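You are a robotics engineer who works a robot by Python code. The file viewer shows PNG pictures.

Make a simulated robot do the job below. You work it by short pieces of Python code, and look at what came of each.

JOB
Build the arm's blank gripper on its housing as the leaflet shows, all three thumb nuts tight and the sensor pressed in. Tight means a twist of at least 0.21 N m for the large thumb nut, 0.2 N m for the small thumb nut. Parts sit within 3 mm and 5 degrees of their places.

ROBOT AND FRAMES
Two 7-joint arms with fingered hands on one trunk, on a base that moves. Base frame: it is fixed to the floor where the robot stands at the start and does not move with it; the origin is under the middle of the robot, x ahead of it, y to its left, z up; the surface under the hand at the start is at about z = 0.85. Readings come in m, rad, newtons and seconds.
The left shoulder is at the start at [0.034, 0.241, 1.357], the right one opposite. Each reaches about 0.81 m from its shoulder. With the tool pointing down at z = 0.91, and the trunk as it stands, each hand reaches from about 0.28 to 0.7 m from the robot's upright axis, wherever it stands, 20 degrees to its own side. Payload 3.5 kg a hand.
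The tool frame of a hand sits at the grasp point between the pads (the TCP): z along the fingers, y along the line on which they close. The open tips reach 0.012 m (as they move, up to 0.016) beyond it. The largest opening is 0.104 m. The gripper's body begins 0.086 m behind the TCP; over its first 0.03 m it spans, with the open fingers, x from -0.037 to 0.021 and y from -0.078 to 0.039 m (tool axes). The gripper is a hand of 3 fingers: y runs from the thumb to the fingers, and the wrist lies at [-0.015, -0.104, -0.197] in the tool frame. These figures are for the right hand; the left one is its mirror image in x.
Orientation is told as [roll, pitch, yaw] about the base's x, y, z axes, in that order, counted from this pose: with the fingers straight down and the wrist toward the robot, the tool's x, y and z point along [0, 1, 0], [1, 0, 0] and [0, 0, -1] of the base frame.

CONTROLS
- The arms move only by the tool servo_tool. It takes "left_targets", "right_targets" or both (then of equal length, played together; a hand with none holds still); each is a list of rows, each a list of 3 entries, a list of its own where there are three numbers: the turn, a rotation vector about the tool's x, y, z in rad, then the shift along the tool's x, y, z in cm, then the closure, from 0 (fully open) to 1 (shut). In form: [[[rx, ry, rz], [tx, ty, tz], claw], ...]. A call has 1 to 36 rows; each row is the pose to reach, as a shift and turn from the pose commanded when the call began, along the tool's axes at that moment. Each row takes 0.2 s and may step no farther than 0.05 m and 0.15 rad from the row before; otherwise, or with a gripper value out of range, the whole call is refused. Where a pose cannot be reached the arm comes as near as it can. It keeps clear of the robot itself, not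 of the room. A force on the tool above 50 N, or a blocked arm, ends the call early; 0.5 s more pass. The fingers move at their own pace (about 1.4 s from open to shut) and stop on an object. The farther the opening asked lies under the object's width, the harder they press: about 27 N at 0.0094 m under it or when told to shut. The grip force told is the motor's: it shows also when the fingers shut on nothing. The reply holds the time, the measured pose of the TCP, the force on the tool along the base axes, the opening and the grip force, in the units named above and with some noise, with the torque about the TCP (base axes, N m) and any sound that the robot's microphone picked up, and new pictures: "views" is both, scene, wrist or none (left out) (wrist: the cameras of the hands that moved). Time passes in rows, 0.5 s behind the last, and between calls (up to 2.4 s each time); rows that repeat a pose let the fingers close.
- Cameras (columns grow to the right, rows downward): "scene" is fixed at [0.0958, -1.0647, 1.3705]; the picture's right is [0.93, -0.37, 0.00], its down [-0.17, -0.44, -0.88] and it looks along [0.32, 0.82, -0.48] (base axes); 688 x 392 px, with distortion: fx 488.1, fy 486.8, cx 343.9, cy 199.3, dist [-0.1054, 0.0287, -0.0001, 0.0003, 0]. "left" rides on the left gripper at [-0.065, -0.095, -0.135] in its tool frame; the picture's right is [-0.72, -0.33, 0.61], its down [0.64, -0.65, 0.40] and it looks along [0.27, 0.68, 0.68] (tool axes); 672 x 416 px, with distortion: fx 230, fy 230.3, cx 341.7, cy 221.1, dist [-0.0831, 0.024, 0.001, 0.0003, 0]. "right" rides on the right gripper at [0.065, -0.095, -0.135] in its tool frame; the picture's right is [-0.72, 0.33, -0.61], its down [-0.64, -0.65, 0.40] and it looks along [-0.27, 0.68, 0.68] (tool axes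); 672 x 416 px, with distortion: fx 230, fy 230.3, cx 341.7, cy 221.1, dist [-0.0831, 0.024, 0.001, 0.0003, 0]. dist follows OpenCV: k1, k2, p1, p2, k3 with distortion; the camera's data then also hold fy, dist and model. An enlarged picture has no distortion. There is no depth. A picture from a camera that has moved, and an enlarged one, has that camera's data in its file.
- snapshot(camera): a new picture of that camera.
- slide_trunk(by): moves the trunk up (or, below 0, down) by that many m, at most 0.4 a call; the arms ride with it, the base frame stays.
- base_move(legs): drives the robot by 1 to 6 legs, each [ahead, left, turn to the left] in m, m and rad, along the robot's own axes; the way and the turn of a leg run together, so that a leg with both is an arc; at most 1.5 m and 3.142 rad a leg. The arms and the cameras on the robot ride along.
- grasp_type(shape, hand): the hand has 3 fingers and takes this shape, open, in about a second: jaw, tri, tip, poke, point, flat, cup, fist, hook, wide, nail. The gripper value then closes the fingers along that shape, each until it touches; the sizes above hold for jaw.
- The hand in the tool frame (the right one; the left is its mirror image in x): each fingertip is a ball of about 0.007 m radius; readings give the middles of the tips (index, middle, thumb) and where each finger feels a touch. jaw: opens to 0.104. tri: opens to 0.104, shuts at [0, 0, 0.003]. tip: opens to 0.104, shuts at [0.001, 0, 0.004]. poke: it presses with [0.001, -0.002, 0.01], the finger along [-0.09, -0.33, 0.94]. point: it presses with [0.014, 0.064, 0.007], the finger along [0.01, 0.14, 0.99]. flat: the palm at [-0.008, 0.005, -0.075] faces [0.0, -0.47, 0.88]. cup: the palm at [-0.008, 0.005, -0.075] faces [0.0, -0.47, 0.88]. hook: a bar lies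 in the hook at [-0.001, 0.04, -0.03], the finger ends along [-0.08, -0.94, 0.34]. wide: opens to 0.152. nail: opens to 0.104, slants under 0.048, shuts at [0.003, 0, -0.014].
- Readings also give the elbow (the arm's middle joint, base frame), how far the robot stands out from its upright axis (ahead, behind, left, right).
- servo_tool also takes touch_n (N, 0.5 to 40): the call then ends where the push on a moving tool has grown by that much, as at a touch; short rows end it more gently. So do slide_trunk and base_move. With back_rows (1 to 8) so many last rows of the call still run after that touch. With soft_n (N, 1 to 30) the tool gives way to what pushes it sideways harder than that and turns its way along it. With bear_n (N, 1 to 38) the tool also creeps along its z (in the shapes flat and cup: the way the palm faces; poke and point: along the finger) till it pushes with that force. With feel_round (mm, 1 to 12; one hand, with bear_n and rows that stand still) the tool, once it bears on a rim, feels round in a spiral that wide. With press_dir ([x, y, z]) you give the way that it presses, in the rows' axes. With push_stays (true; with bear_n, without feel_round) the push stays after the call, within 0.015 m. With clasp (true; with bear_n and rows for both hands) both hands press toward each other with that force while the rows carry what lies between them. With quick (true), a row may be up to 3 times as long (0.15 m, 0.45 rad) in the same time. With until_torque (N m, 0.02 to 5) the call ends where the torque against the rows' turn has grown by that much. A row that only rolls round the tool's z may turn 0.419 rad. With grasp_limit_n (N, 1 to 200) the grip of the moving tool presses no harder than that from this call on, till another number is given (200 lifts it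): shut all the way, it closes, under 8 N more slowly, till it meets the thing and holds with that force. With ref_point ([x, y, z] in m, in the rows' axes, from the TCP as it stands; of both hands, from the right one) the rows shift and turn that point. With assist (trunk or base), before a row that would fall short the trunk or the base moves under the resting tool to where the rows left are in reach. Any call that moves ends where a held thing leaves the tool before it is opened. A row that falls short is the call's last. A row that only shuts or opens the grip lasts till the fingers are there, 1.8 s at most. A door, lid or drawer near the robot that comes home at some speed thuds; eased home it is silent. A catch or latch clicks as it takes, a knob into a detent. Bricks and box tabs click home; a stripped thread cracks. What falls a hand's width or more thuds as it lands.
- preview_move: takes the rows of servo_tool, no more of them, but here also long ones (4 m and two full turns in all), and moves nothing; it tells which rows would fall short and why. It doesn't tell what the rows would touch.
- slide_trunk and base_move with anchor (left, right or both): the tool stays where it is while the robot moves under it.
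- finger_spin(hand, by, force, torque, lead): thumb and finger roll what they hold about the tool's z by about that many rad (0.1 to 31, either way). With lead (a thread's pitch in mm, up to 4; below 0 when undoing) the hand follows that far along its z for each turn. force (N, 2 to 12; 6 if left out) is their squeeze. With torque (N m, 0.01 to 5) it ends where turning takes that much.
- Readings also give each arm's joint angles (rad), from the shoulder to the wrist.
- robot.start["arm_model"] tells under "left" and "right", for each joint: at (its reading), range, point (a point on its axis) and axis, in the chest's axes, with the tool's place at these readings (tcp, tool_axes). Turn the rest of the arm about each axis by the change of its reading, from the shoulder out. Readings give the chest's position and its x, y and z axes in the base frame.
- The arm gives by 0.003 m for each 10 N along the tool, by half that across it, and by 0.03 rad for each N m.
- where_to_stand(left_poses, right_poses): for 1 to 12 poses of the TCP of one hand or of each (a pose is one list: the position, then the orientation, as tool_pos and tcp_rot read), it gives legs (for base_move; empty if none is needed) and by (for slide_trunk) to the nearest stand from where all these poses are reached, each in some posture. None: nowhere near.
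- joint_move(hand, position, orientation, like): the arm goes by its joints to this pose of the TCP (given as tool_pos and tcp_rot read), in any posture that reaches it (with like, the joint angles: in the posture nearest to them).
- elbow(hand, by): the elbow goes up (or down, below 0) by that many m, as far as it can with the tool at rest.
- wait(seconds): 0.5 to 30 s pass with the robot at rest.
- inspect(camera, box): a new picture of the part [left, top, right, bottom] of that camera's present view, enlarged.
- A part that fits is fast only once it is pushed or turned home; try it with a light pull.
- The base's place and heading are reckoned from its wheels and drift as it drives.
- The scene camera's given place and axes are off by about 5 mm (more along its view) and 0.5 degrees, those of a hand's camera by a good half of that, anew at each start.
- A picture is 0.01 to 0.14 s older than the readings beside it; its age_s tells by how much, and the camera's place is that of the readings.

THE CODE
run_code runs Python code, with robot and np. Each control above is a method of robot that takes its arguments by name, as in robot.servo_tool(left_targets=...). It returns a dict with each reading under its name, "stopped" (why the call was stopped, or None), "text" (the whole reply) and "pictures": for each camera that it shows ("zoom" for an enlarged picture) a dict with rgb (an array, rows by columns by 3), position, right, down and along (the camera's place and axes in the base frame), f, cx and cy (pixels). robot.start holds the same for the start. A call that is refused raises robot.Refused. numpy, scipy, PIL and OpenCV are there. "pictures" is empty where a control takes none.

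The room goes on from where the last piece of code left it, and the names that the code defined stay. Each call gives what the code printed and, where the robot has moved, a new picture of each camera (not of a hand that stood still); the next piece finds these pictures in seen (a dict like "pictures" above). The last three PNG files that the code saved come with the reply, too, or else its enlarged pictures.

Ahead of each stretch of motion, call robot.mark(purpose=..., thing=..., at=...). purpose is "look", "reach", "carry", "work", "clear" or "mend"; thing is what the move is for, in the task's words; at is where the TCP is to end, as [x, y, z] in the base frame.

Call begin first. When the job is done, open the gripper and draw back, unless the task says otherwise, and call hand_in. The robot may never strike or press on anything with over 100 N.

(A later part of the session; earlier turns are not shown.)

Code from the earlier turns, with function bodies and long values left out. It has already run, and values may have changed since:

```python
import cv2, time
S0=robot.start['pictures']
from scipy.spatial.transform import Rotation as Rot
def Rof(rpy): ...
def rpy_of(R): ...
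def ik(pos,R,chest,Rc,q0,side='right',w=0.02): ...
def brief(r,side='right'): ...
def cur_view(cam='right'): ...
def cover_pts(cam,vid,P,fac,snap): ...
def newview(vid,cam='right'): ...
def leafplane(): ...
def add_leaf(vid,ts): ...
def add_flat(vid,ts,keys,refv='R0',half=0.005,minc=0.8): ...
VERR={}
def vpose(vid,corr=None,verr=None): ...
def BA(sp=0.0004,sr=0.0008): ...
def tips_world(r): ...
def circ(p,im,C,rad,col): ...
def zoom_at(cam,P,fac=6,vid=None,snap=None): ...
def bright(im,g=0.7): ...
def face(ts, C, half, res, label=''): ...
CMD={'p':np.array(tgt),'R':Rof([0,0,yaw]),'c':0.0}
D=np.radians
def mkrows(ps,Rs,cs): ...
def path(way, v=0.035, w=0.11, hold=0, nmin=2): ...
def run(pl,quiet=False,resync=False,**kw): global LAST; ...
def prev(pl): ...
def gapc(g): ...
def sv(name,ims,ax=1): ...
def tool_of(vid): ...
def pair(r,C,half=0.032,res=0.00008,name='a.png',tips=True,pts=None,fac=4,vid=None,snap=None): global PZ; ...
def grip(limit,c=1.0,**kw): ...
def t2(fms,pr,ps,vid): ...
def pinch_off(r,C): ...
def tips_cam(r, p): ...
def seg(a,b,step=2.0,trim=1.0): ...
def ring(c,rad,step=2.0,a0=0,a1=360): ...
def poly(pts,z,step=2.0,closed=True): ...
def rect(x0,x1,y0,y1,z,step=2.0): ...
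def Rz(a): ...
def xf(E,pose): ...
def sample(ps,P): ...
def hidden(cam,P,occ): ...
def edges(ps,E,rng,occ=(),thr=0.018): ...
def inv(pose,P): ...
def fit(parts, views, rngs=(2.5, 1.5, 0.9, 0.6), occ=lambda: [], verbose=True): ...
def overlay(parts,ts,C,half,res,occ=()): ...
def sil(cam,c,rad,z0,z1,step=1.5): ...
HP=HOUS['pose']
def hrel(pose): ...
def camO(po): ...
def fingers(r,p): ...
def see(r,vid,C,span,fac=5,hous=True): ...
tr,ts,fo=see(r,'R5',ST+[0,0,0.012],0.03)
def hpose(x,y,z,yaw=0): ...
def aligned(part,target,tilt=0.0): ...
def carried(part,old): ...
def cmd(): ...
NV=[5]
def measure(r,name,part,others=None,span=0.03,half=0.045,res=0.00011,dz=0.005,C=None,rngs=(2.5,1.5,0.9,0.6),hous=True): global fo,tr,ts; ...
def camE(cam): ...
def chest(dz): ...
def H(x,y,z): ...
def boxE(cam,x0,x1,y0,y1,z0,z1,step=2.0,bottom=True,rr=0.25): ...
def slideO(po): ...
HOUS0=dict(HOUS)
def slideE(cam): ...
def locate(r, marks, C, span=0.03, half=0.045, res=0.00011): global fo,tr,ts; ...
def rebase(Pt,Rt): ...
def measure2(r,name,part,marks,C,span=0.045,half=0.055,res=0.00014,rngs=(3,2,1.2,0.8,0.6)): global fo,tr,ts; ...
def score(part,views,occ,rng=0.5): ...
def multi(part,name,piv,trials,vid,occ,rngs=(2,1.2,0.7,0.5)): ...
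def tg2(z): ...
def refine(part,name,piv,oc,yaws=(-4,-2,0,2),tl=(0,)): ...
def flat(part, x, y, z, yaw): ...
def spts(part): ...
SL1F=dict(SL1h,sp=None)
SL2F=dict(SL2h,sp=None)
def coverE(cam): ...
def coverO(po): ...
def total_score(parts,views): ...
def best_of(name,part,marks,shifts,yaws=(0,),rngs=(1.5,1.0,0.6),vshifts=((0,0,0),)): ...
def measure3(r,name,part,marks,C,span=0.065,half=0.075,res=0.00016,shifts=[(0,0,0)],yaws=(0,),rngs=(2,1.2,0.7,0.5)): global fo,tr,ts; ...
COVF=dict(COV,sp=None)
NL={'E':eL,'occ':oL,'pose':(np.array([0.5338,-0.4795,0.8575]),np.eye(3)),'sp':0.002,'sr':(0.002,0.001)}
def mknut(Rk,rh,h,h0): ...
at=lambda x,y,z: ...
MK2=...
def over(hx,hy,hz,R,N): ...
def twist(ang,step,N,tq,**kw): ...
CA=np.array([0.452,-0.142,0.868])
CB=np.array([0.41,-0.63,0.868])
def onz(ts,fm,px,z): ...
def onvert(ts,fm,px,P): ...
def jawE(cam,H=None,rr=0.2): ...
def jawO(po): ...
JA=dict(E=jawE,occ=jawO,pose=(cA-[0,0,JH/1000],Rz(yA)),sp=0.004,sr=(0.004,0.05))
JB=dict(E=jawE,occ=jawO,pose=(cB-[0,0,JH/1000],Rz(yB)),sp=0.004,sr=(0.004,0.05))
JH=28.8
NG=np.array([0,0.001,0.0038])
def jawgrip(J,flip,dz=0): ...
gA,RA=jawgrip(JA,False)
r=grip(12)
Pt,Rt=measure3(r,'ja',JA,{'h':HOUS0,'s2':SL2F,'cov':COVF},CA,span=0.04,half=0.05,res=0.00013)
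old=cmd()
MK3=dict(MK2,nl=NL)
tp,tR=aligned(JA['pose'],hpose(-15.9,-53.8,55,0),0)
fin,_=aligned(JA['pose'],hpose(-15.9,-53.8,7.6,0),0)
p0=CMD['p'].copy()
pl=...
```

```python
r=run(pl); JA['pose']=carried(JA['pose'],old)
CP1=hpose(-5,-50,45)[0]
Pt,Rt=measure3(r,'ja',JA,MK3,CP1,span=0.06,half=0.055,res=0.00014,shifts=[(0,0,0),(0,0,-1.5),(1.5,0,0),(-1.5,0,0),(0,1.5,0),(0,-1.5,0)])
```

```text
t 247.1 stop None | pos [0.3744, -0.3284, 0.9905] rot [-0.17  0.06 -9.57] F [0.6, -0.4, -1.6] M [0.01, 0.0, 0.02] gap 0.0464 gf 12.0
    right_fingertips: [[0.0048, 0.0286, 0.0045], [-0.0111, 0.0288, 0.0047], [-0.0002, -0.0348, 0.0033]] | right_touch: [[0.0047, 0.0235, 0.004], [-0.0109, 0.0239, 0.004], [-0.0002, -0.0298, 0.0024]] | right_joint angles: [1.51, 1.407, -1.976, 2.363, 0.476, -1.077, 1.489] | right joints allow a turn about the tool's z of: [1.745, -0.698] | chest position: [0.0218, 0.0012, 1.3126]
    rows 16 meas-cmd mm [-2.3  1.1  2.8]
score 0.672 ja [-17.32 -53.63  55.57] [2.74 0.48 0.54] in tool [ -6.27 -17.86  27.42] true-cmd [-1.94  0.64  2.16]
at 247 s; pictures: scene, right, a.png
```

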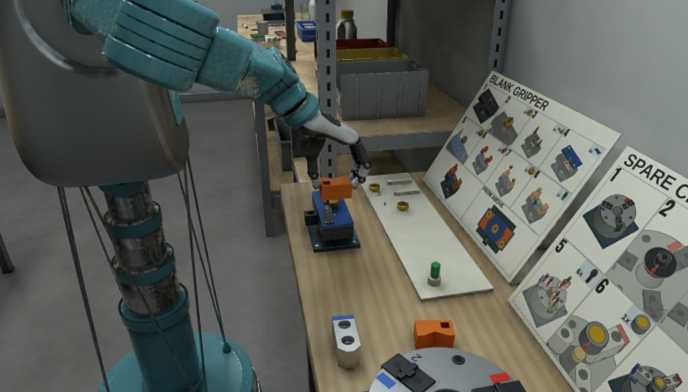

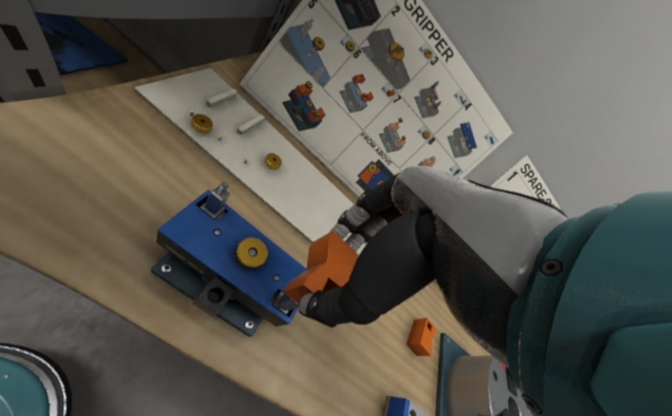

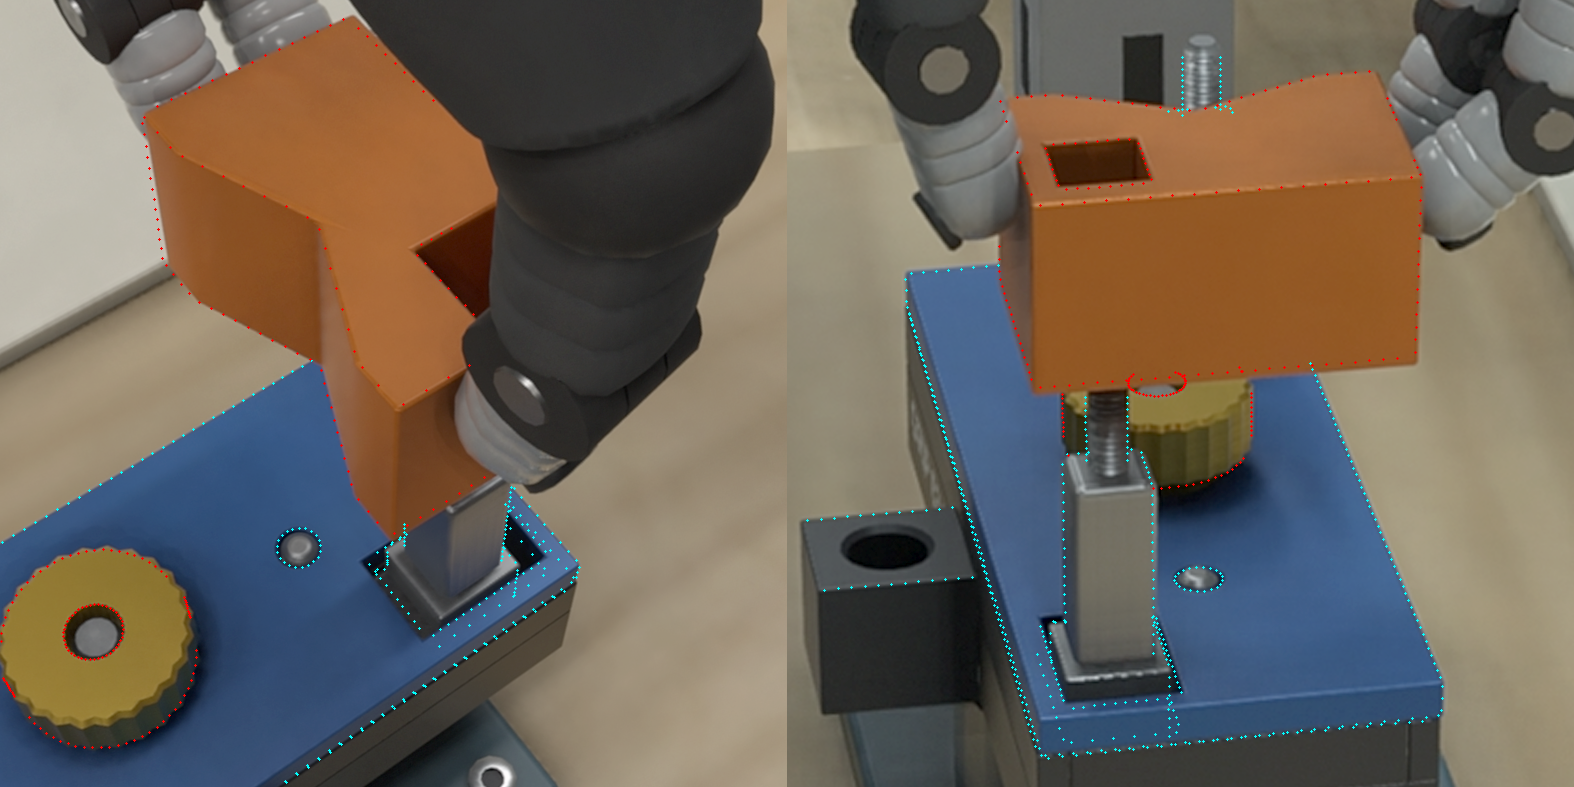

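```python
vid='R%d'%NV[0]; v0=VERR[vid].copy(); P0=JA['pose']
for roll in (-1,1,2.7,4):
    VERR[vid]=v0.copy(); c0=P0[0]+P0[1]@np.array([0.016,0.005,0.014]); Rn=HP[1]@Rot.from_euler('xyz',[roll,0,0.5],degrees=True).as_matrix()
    c=dict(JA,pose=(c0-Rn@np.array([0.016,0.005,0.014]),Rn)); parts={k:dict(v,sp=None) for k,v in MK3.items()}; parts['ja']=c
    fit(parts,{vid:(tr,True),'S0':(ts,False)},occ=lambda:fo,rngs=(1.2,0.8,0.5,0.5),verbose=False)
    print(roll,round(total_score(parts,(tr,ts)),3),*hrel(c['pose']))
VERR[vid]=v0
print(hrel(SL1F['pose']),hrel(SL2F['pose']))
```

```text
-1 0.671 [-17.33 -53.62  55.56] [2.79 0.48 0.55]
1 0.672 [-17.32 -53.6   55.54] [2.82 0.46 0.57]
2.7 0.672 [-17.31 -53.61  55.54] [2.8  0.47 0.56]
4 0.672 [-17.31 -53.6   55.54] [2.83 0.46 0.57]
(array([-15.94, -53.78,  -9.54]), array([-0.27, -0.1 , -0.29])) (array([16.15, 54.12, -9.41]), array([-8.2000e-01, -1.0000e-02, -1.7989e+02]))
at 247 s; pictures: none, as the robot has not moved
```

```python
rebase(Pt,Rt); old=cmd()
t1,R1=aligned(JA['pose'],hpose(-15.9,-53.8,50,-0.2),1)
t2,R2=aligned(JA['pose'],hpose(-15.9,-53.8,39,-0.2),1)
r=run(path([(t1,R1,1),(t2,R2,1)],v=0.006,hold=1)); JA['pose']=carried(JA['pose'],old)
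CP1=hpose(-5,-50,35)[0]
Pt,Rt=measure3(r,'ja',JA,MK3,CP1,span=0.06,half=0.05,res=0.00013,shifts=[(0,0,0),(1,0,0),(-1,0,0),(0,1,0),(0,-1,0)])
```

```text
t 248.4 stop None | pos [0.3772, -0.3294, 0.9733] rot [ -2.75  -0.46 -10.37] F [0.2, 0.4, -1.8] M [-0.01, 0.0, 0.0] gap 0.0459 gf 12.2
    right_fingertips: [[0.0058, 0.0294, 0.0046], [-0.0111, 0.0288, 0.0047], [-0.0014, -0.0352, 0.0029]] | right_touch: [[0.0062, 0.024, 0.0035], [-0.0109, 0.0242, 0.0041], [-0.0011, -0.0298, 0.0031]] | right_joint angles: [1.463, 1.339, -1.988, 2.334, 0.405, -1.133, 1.55] | right joints allow a turn about the tool's z of: [1.571, -0.698] | chest position: [0.0217, 0.0012, 1.3127]
    rows 6 meas-cmd mm [ 1.  -1.1  0.2]
score 0.673 ja [-15.03 -54.86  38.68] [-0.38  0.31  1.52] in tool [ -7.3  -17.71  27.61] true-cmd [ 0.74 -0.22 -0.18]
at 248 s; pictures: scene, right, a.png
```

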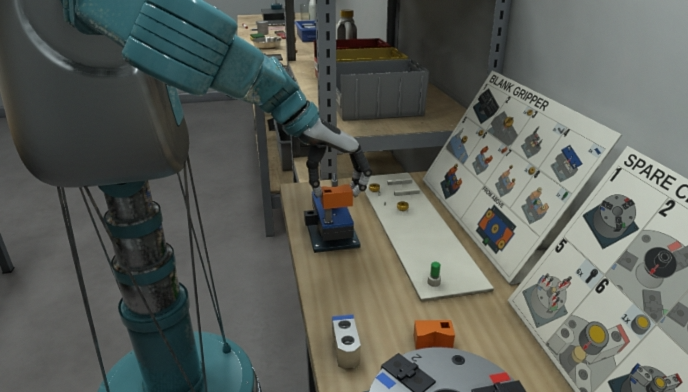

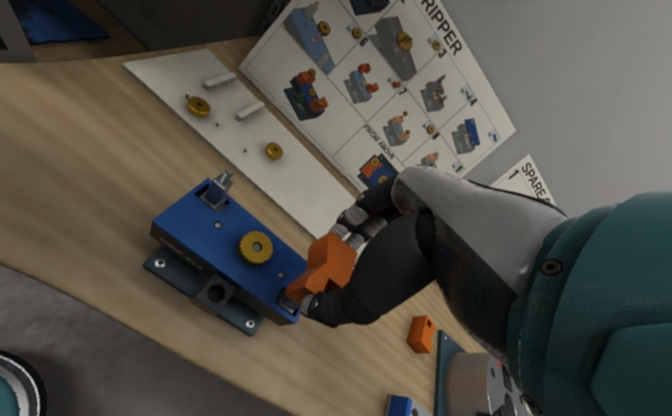

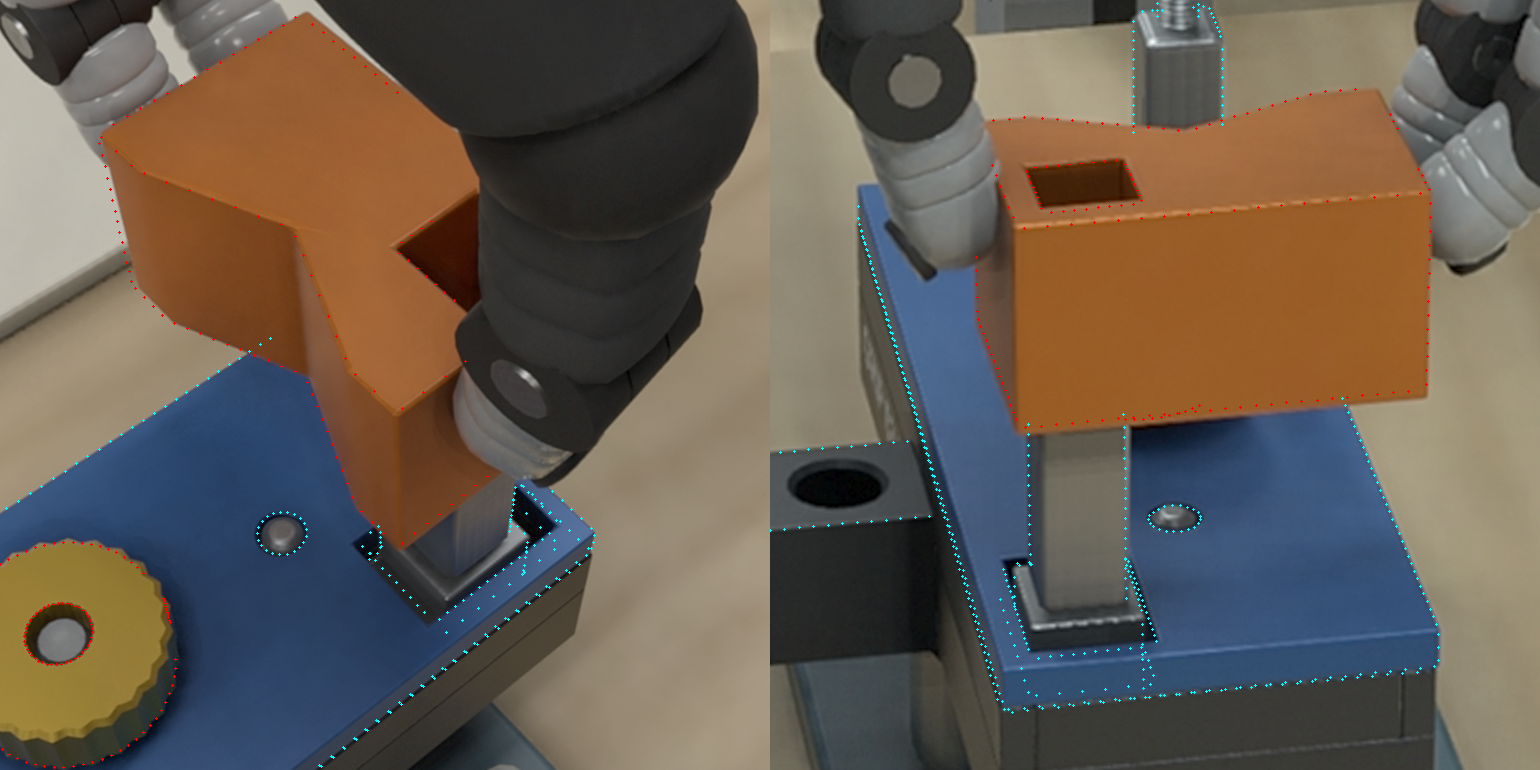

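```python
vid='R%d'%NV[0]; v0=VERR[vid].copy(); P0=JA['pose']
def trials(J,name,marks,yaws,rolls=(0,),dys=(0,),rngs=(1.0,0.7,0.5,0.5)):
    vid='R%d'%NV[0]; v0=VERR[vid].copy(); P0=J['pose']; best=None
    for yw in yaws:
      for ro in rolls:
       for dy in dys:
        VERR[vid]=v0.copy(); piv=np.array([0.016,0.005,0.014]); c0=P0[0]+P0[1]@piv+HP[1]@[0,dy/1000,0]; Rn=P0[1]@Rot.from_euler('xyz',[ro,0,yw],degrees=True).as_matrix()
        c=dict(J,pose=(c0-Rn@piv,Rn)); parts={k:dict(v,sp=None) for k,v in marks.items()}; parts[name]=c
        fit(parts,{vid:(tr,True),'S0':(ts,False)},occ=lambda:fo,rngs=rngs,verbose=False); sc=total_score(parts,(tr,ts))
        print(yw,ro,dy,round(sc,3),*hrel(c['pose']))
        if best is None or sc>best[0]: best=(sc,c['pose'],VERR[vid].copy())
    J['pose']=best[1]; VERR[vid]=best[2]; return tool_of(vid)
Pt,Rt=trials(JA,'ja',MK3,(-2.5,-1.5,0),dys=(-0.5,0.3))
print(hrel(JA['pose']),(Rt.T@(JA['pose'][0]-Pt)*1000).round(2))
sv('a.png',[overlay(dict(MK3,ja=JA),t,CP1+[0,0,0.01],0.04,0.0001,fo) for t in (tr,ts)])
```

```text
-2.5 0 -0.5 0.668 [-15.08 -54.92  38.73] [-0.39  0.32  1.44]
-2.5 0 0.3 0.667 [-15.07 -54.91  38.71] [-0.39  0.3   1.42]
-1.5 0 -0.5 0.668 [-15.08 -54.91  38.72] [-0.39  0.31  1.42]
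-1.5 0 0.3 0.668 [-15.06 -54.92  38.72] [-0.4   0.3   1.46]
0 0 -0.5 0.667 [-15.06 -54.92  38.72] [-0.4   0.3   1.46]
0 0 0.3 0.668 [-15.06 -54.91  38.72] [-0.39  0.3   1.45]
(array([-15.06, -54.92,  38.72]), array([-0.4 ,  0.3 ,  1.46])) [ -7.38 -17.77  27.66]
at 248 s; pictures: a.png
```

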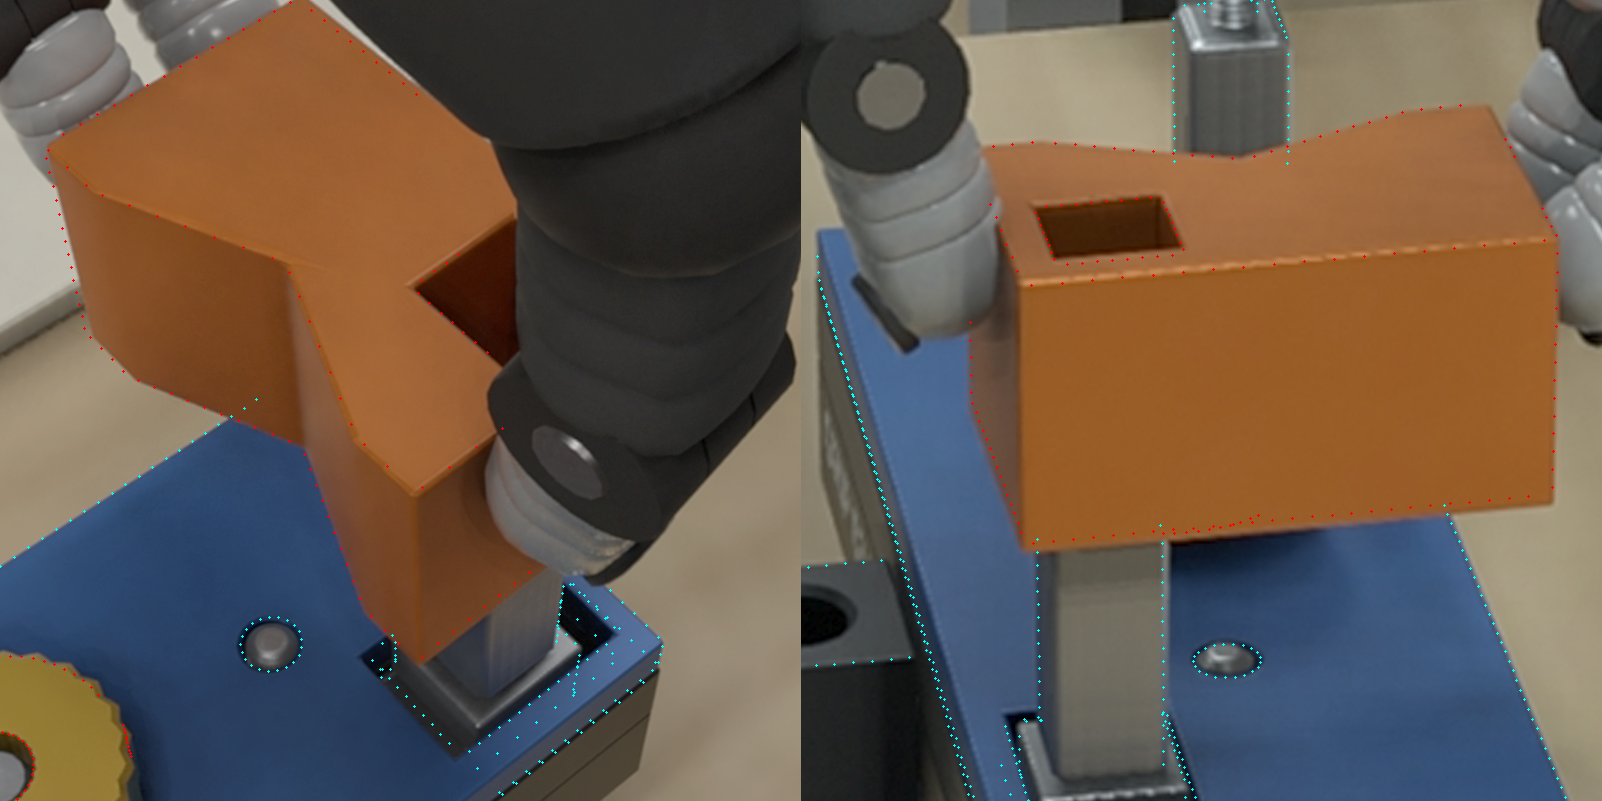

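```python
rebase(Pt,Rt); old=cmd()
zs=[38.2,37.4,36.5,35.5,34.3,33,31,28,25,22,19,16,13,11,9.5,8.5,7.5,6.5,5.5]
P=[aligned(JA['pose'],hpose(-15.95,-53.7,z,-0.2),0.5) for z in zs]
r=run(([p for p,_ in P],[R for _,R in P],[1]*len(P)),touch_n=4); JA['pose']=carried(JA['pose'],old)
CP1=hpose(-5,-50,20)[0]
Pt,Rt=measure3(r,'ja',JA,MK3,CP1,span=0.06,half=0.05,res=0.00013,shifts=[(0,0,0),(0,0,-2),(0,0,2),(0,1,0),(0,-1,0)])
```

```text
t 252.9 stop stopped in row 19 (right hand): the force on the tool changed by as much as was asked; the commanded pose now lies on the row's line, as far along as the tool got | pos [0.377, -0.3282, 0.942] rot [ -2.81  -0.57 -11.97] F [-0.5, -0.9, 0.5] M [0.03, 0.06, 0.02] gap 0.0464 gf 12.1
    right_fingertips: [[0.0058, 0.0294, 0.0046], [-0.0111, 0.0288, 0.0047], [-0.0005, -0.0354, 0.0028]] | right_touch: [[0.0062, 0.0241, 0.0043], [-0.0109, 0.024, 0.0042], [-0.0002, -0.0299, 0.0037]] | right_joint angles: [1.372, 1.281, -2.0, 2.274, 0.305, -1.126, 1.653] | right joints allow a turn about the tool's z of: [1.745, -0.698] | chest position: [0.0216, 0.0013, 1.3126] | stopped in row 19 (right hand): the force on the tool changed by as much as was asked; the commanded pose now lies on the row's line, as far along as the tool got
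    rows 19 meas-cmd mm [ 0.6 -0.4  2.2]
score 0.642 ja [-16.6  -52.27   8.22] [ 0.36  0.45 -1.52] in tool [ -6.42 -18.03  27.51] true-cmd [-0.95  1.07  0.43]
at 253 s; pictures: scene, right, a.png
```

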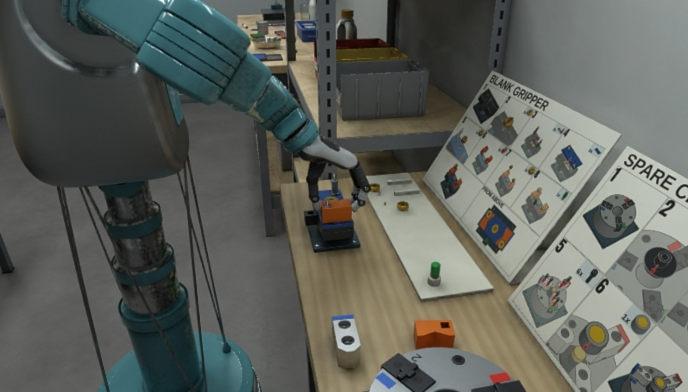

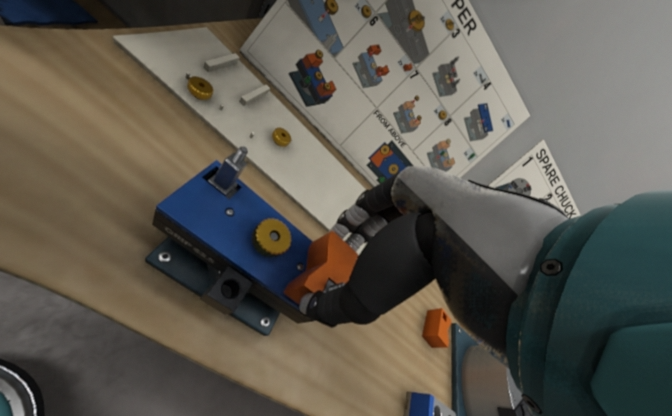

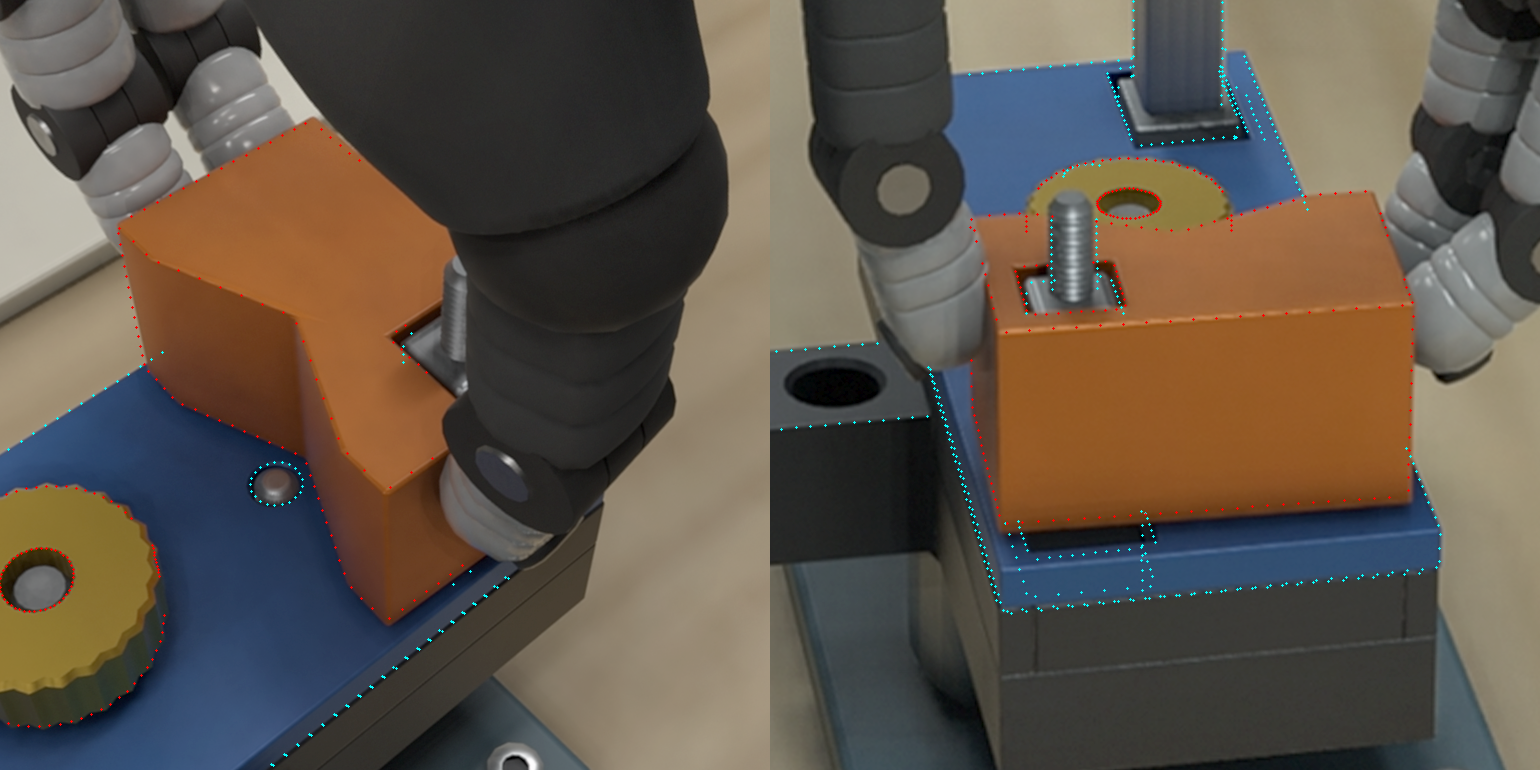

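```python
vidC='R%d'%NV[0]; snap=cur_view('right')[0]
CC=np.array([0.42,-0.72,0.89])
B=np.array([CC+np.array([i*0.13,j*0.13,k*0.05]) for i in(-1,0,1) for j in(-1,0,1) for k in(-1,1)])
TC=cover_pts('right',vidC,B,5,snap); TCs=cover_pts('scene','S0',B,4,dict(S0['scene']))
im1,fc1=face(TC,CC,0.16,0.0004); im2,fc2=face(TCs,CC+[0,0.03,0],0.16,0.0004)
sv('a.png',[im1,im2])
```

```text
at 253 s; pictures: a.png
```

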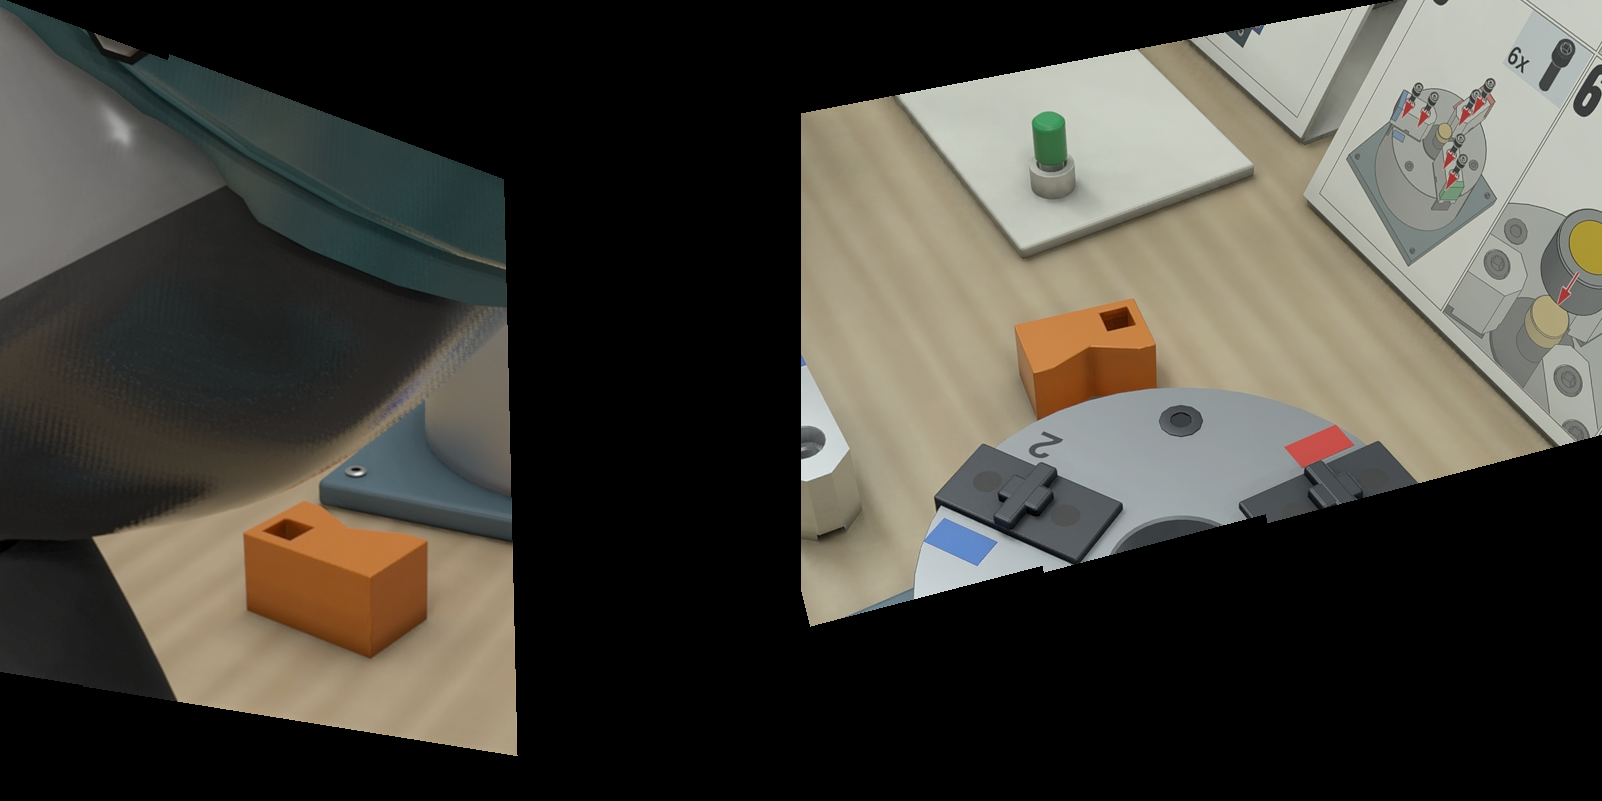

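```python
print('plate bottom corner',onz(TC,fc1,(322,503),0.8505).round(3),onz(TC,fc1,(511,541),0.8505).round(3))
Pc=onz(TC,fc1,(322,503),0.8505); print('plate top',onvert(TC,fc1,(321,484),Pc).round(3))
rim=[onz(TC,fc1,q,0.8605) for q in((427,435),(440,460),(470,480),(510,494))]; print(np.round(rim,3))
def circ(P):
    P=np.array(P)[:,:2]; A=np.c_[2*P,np.ones(len(P))]; x=np.linalg.lstsq(A,(P**2).sum(1),rcond=None)[0]; return x[:2].round(3),np.sqrt(x[2]+x[:2]@x[:2]).round(3)
print(circ(rim))
for z in(0.90,0.92,0.94,0.96):
    print(z,circ([onz(TCs,fc2,(q[0]-801,q[1]),z) for q in((1183,388),(1280,403),(1040,416),(1000,441),(915,590),(1110,394),(1355,440))]))
```

```text
plate bottom corner [ 0.447 -0.7    0.85 ] [ 0.368 -0.685  0.85 ]
plate top [ 0.447 -0.7    0.859]
[[ 0.418 -0.758  0.86 ]
 [ 0.406 -0.732  0.86 ]
 [ 0.39  -0.715  0.86 ]
 [ 0.372 -0.706  0.86 ]]
(array([ 0.347, -0.774]), np.float64(0.073))
0.9 (array([ 0.351, -0.756]), np.float64(0.092))
0.92 (array([ 0.34 , -0.769]), np.float64(0.088))
0.94 (array([ 0.33 , -0.782]), np.float64(0.085))
0.96 (array([ 0.319, -0.795]), np.float64(0.081))
at 253 s; pictures: none, as the robot has not moved
```

```python
for px in((360,358),(355,367),(352,318)):
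    xy=cv2.undistortPoints(np.array([[px]],float),np.array([[488.1,0,343.9],[0,486.8,199.3],[0,0,1]]),np.array([-0.1054,0.0287,-0.0001,0.0003,0]))[0,0]
    s=S0['scene']; d=np.array(s['right'])*xy[0]+np.array(s['down'])*xy[1]+np.array(s['along']); z=0.851 if px[1]>330 else 0.89
    print((np.array(s['position'])+d*(z-s['position'][2])/d[2]).round(3))
gB,RB=jawgrip(JB,True); print(gB,np.degrees(rpy_of(RB)))
p0,R0=cmd()
robot.mark(purpose='clear',thing='orange jaw',at=[float(p0[0]),float(p0[1]),0.98])
r=run(([p0],[R0],[gapc(0.068)]))
robot.mark(purpose='reach',thing='second orange jaw',at=[float(x) for x in gB])
pl=path([(p0+[0,0,0.022],None,gapc(0.072)),(p0+[0.003,-0.03,0.042],D(-13),gapc(0.074)),(gB+[-0.003,0.05,0.075],D(-20),gapc(0.074)),(gB+[0,0,0.035],RB,gapc(0.074))],v=0.035,w=0.12,hold=1)
prev(pl); r=run(pl)
Pt,Rt=locate(r,{'jb':JB},CB+[0.007,0.01,0],span=0.04,half=0.06,res=0.00016)
```

```text
[ 0.296 -0.617  0.851]
[ 0.283 -0.63   0.851]
[ 0.3   -0.576  0.89 ]
[ 0.41577365 -0.61585176  0.8751    ] [  0.    0.  -21.4]
t 254.2 stop None | pos [0.377, -0.3282, 0.9417] rot [ -2.81  -0.57 -11.97] F [0.0, 0.3, 0.2] M [-0.01, 0.01, 0.0] gap 0.0696 gf 0.1
    right_mean force: [0.02, -0.12, 0.72] | right_fingertips: [[0.0054, 0.0405, 0.0042], [-0.0112, 0.041, 0.0039], [0.0, -0.0436, 0.0034]] | right_joint angles: [1.37, 1.281, -2.002, 2.274, 0.302, -1.127, 1.655] | right joints allow a turn about the tool's z of: [1.745, -0.698] | chest position: [0.0217, 0.0013, 1.3127]
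    rows 1 meas-cmd mm [ 0.   0.  -0.3]
preview: every row is in reach | right fingertips at the last pose, as now bent (base frame): [[0.455, -0.625, 0.906], [0.449, -0.641, 0.906], [0.375, -0.6, 0.907]]
t 257.3 stop None | pos [0.414, -0.6148, 0.9114] rot [ -0.11  -0.29 -21.6 ] F [-0.1, -0.5, -0.2] M [-0.04, -0.01, 0.01] gap 0.0742 gf 0.1
    right_fingertips: [[0.0064, 0.0437, 0.0037], [-0.0114, 0.0431, 0.0046], [-0.0004, -0.0438, 0.0029]] | right_joint angles: [1.349, 1.438, -2.007, 1.36, 1.11, -0.279, 0.78] | right joints allow a turn about the tool's z of: [0.0, 0.0] | chest position: [0.0215, 0.0005, 1.3149]
    rows 14 meas-cmd mm [-1.8  1.1  1.3]
  R51/jb n=150 in=101
  view R51 err mm [ 2.46 -1.12 -1.4 ] mrad [-1.8 -0.3  0.9]
tool true [ 0.4144 -0.6148  0.9093] [ -0.1   -0.45 -21.48] true-cmd [-1.33  1.05 -0.84]
at 257 s; pictures: scene, right, a.png
```

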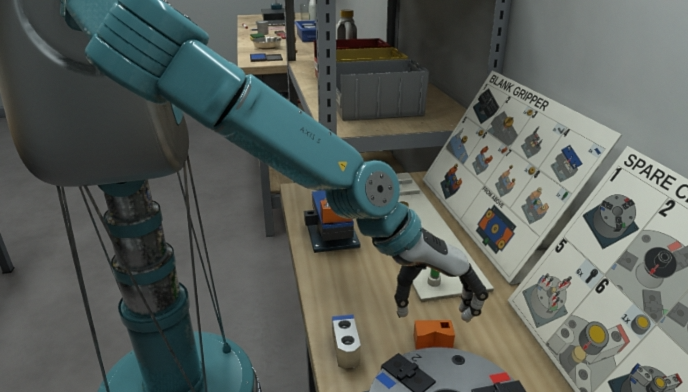

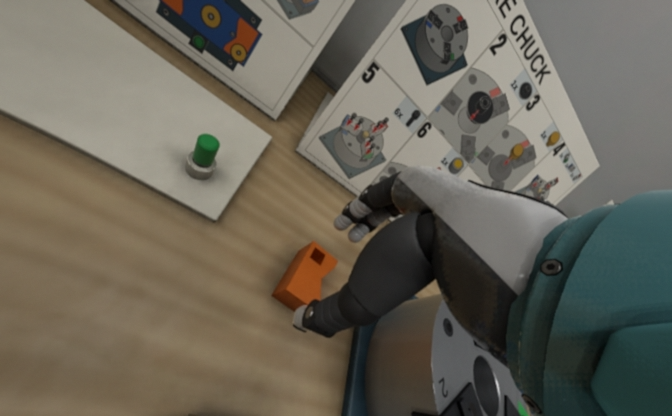

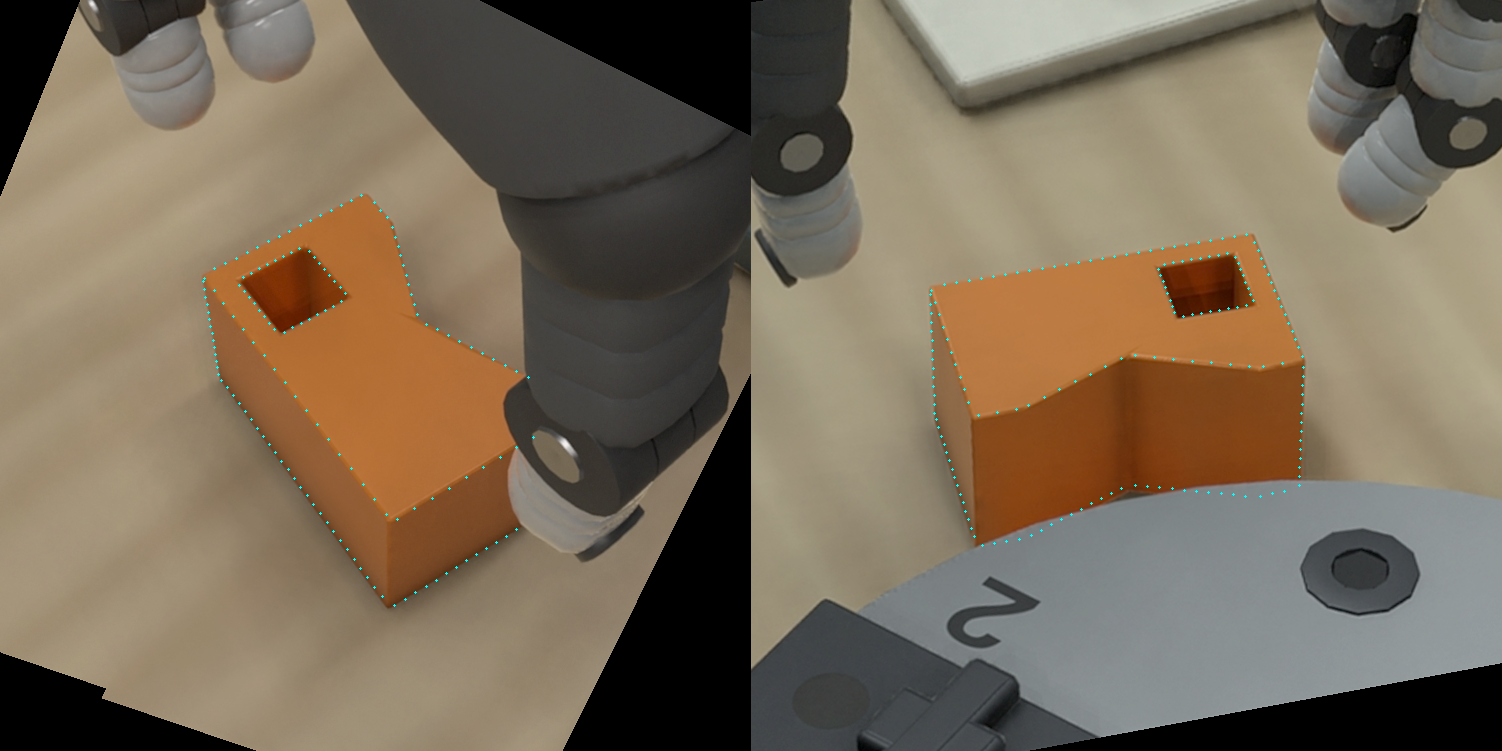

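```python
vidS='R%d'%NV[0]; snap=cur_view('right')[0]
CS=np.array([0.485,-0.504,0.878])
B=np.array([CS+np.array([i,j,k])*0.025 for i in(-1,1) for j in(-1,1) for k in(-1,1)])
TSe=cover_pts('right',vidS,B,6,snap)
sv('b.png',[face(TSe,CS,0.03,0.00008)[0],face(TCs,CS,0.03,0.00008)[0]])
rebase(Pt,Rt)
pl=path([(gB+[0,0,0.012],RB,gapc(0.07)),(gB,RB,gapc(0.064))],v=0.012,hold=1); prev(pl)
r=run(pl)
r=grip(12)
Pt,Rt=measure3(r,'jb',JB,{},CB+[0.007,0.01,0],span=0.04,half=0.05,res=0.00013,shifts=[(0,0,0),(-2,0,0)])
print(JB['pose'][0].round(4))
```

```text
preview: every row is in reach | right fingertips at the last pose, as now bent (base frame): [[0.458, -0.626, 0.872], [0.452, -0.642, 0.872], [0.375, -0.6, 0.873]]
t 258.7 stop None | pos [0.4159, -0.616, 0.8763] rot [  0.06   0.29 -21.54] F [0.2, 0.2, -0.3] M [0.03, -0.06, 0.0] gap 0.0629 gf 0.0
    right_fingertips: [[0.0054, 0.039, 0.0044], [-0.0114, 0.039, 0.0039], [0.0, -0.038, 0.0032]] | right_joint angles: [1.246, 1.342, -2.016, 1.236, 1.108, -0.182, 0.838] | right joints allow a turn about the tool's z of: [0.0, 0.0] | chest position: [0.0215, 0.0004, 1.3148]
    rows 6 meas-cmd mm [ 0.1 -0.1  1.2]
t 260.2 stop None | pos [0.416, -0.6163, 0.8764] rot [  0.06   0.29 -21.54] F [0.7, 0.0, 0.0] M [0.0, -0.01, 0.01] gap 0.0472 gf 11.8
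    right_mean force: [0.1, -0.2, -0.15] | right_fingertips: [[0.0061, 0.0308, 0.0044], [-0.0107, 0.031, 0.0032], [0.0001, -0.0323, 0.0023]] | right_touch: [[0.0069, 0.0277, 0.0042], [-0.0112, 0.0262, 0.004], [-0.0004, -0.0264, 0.0036]] | right_joint angles: [1.246, 1.342, -2.016, 1.236, 1.107, -0.183, 0.84] | right joints allow a turn about the tool's z of: [0.0, 0.0] | chest position: [0.0215, 0.0004, 1.3148]
    rows 1 meas-cmd mm [ 0.2 -0.4  1.3]
score 0.784 jb [ 107.58 -324.5   -55.36] [ -0.3   -0.32 168.19] in tool [ 3.61 15.54 23.79] true-cmd [-0.95 -3.06  0.98]
[ 0.4306 -0.6212  0.8523]
at 260 s; pictures: scene, right, b.png, a.png
```

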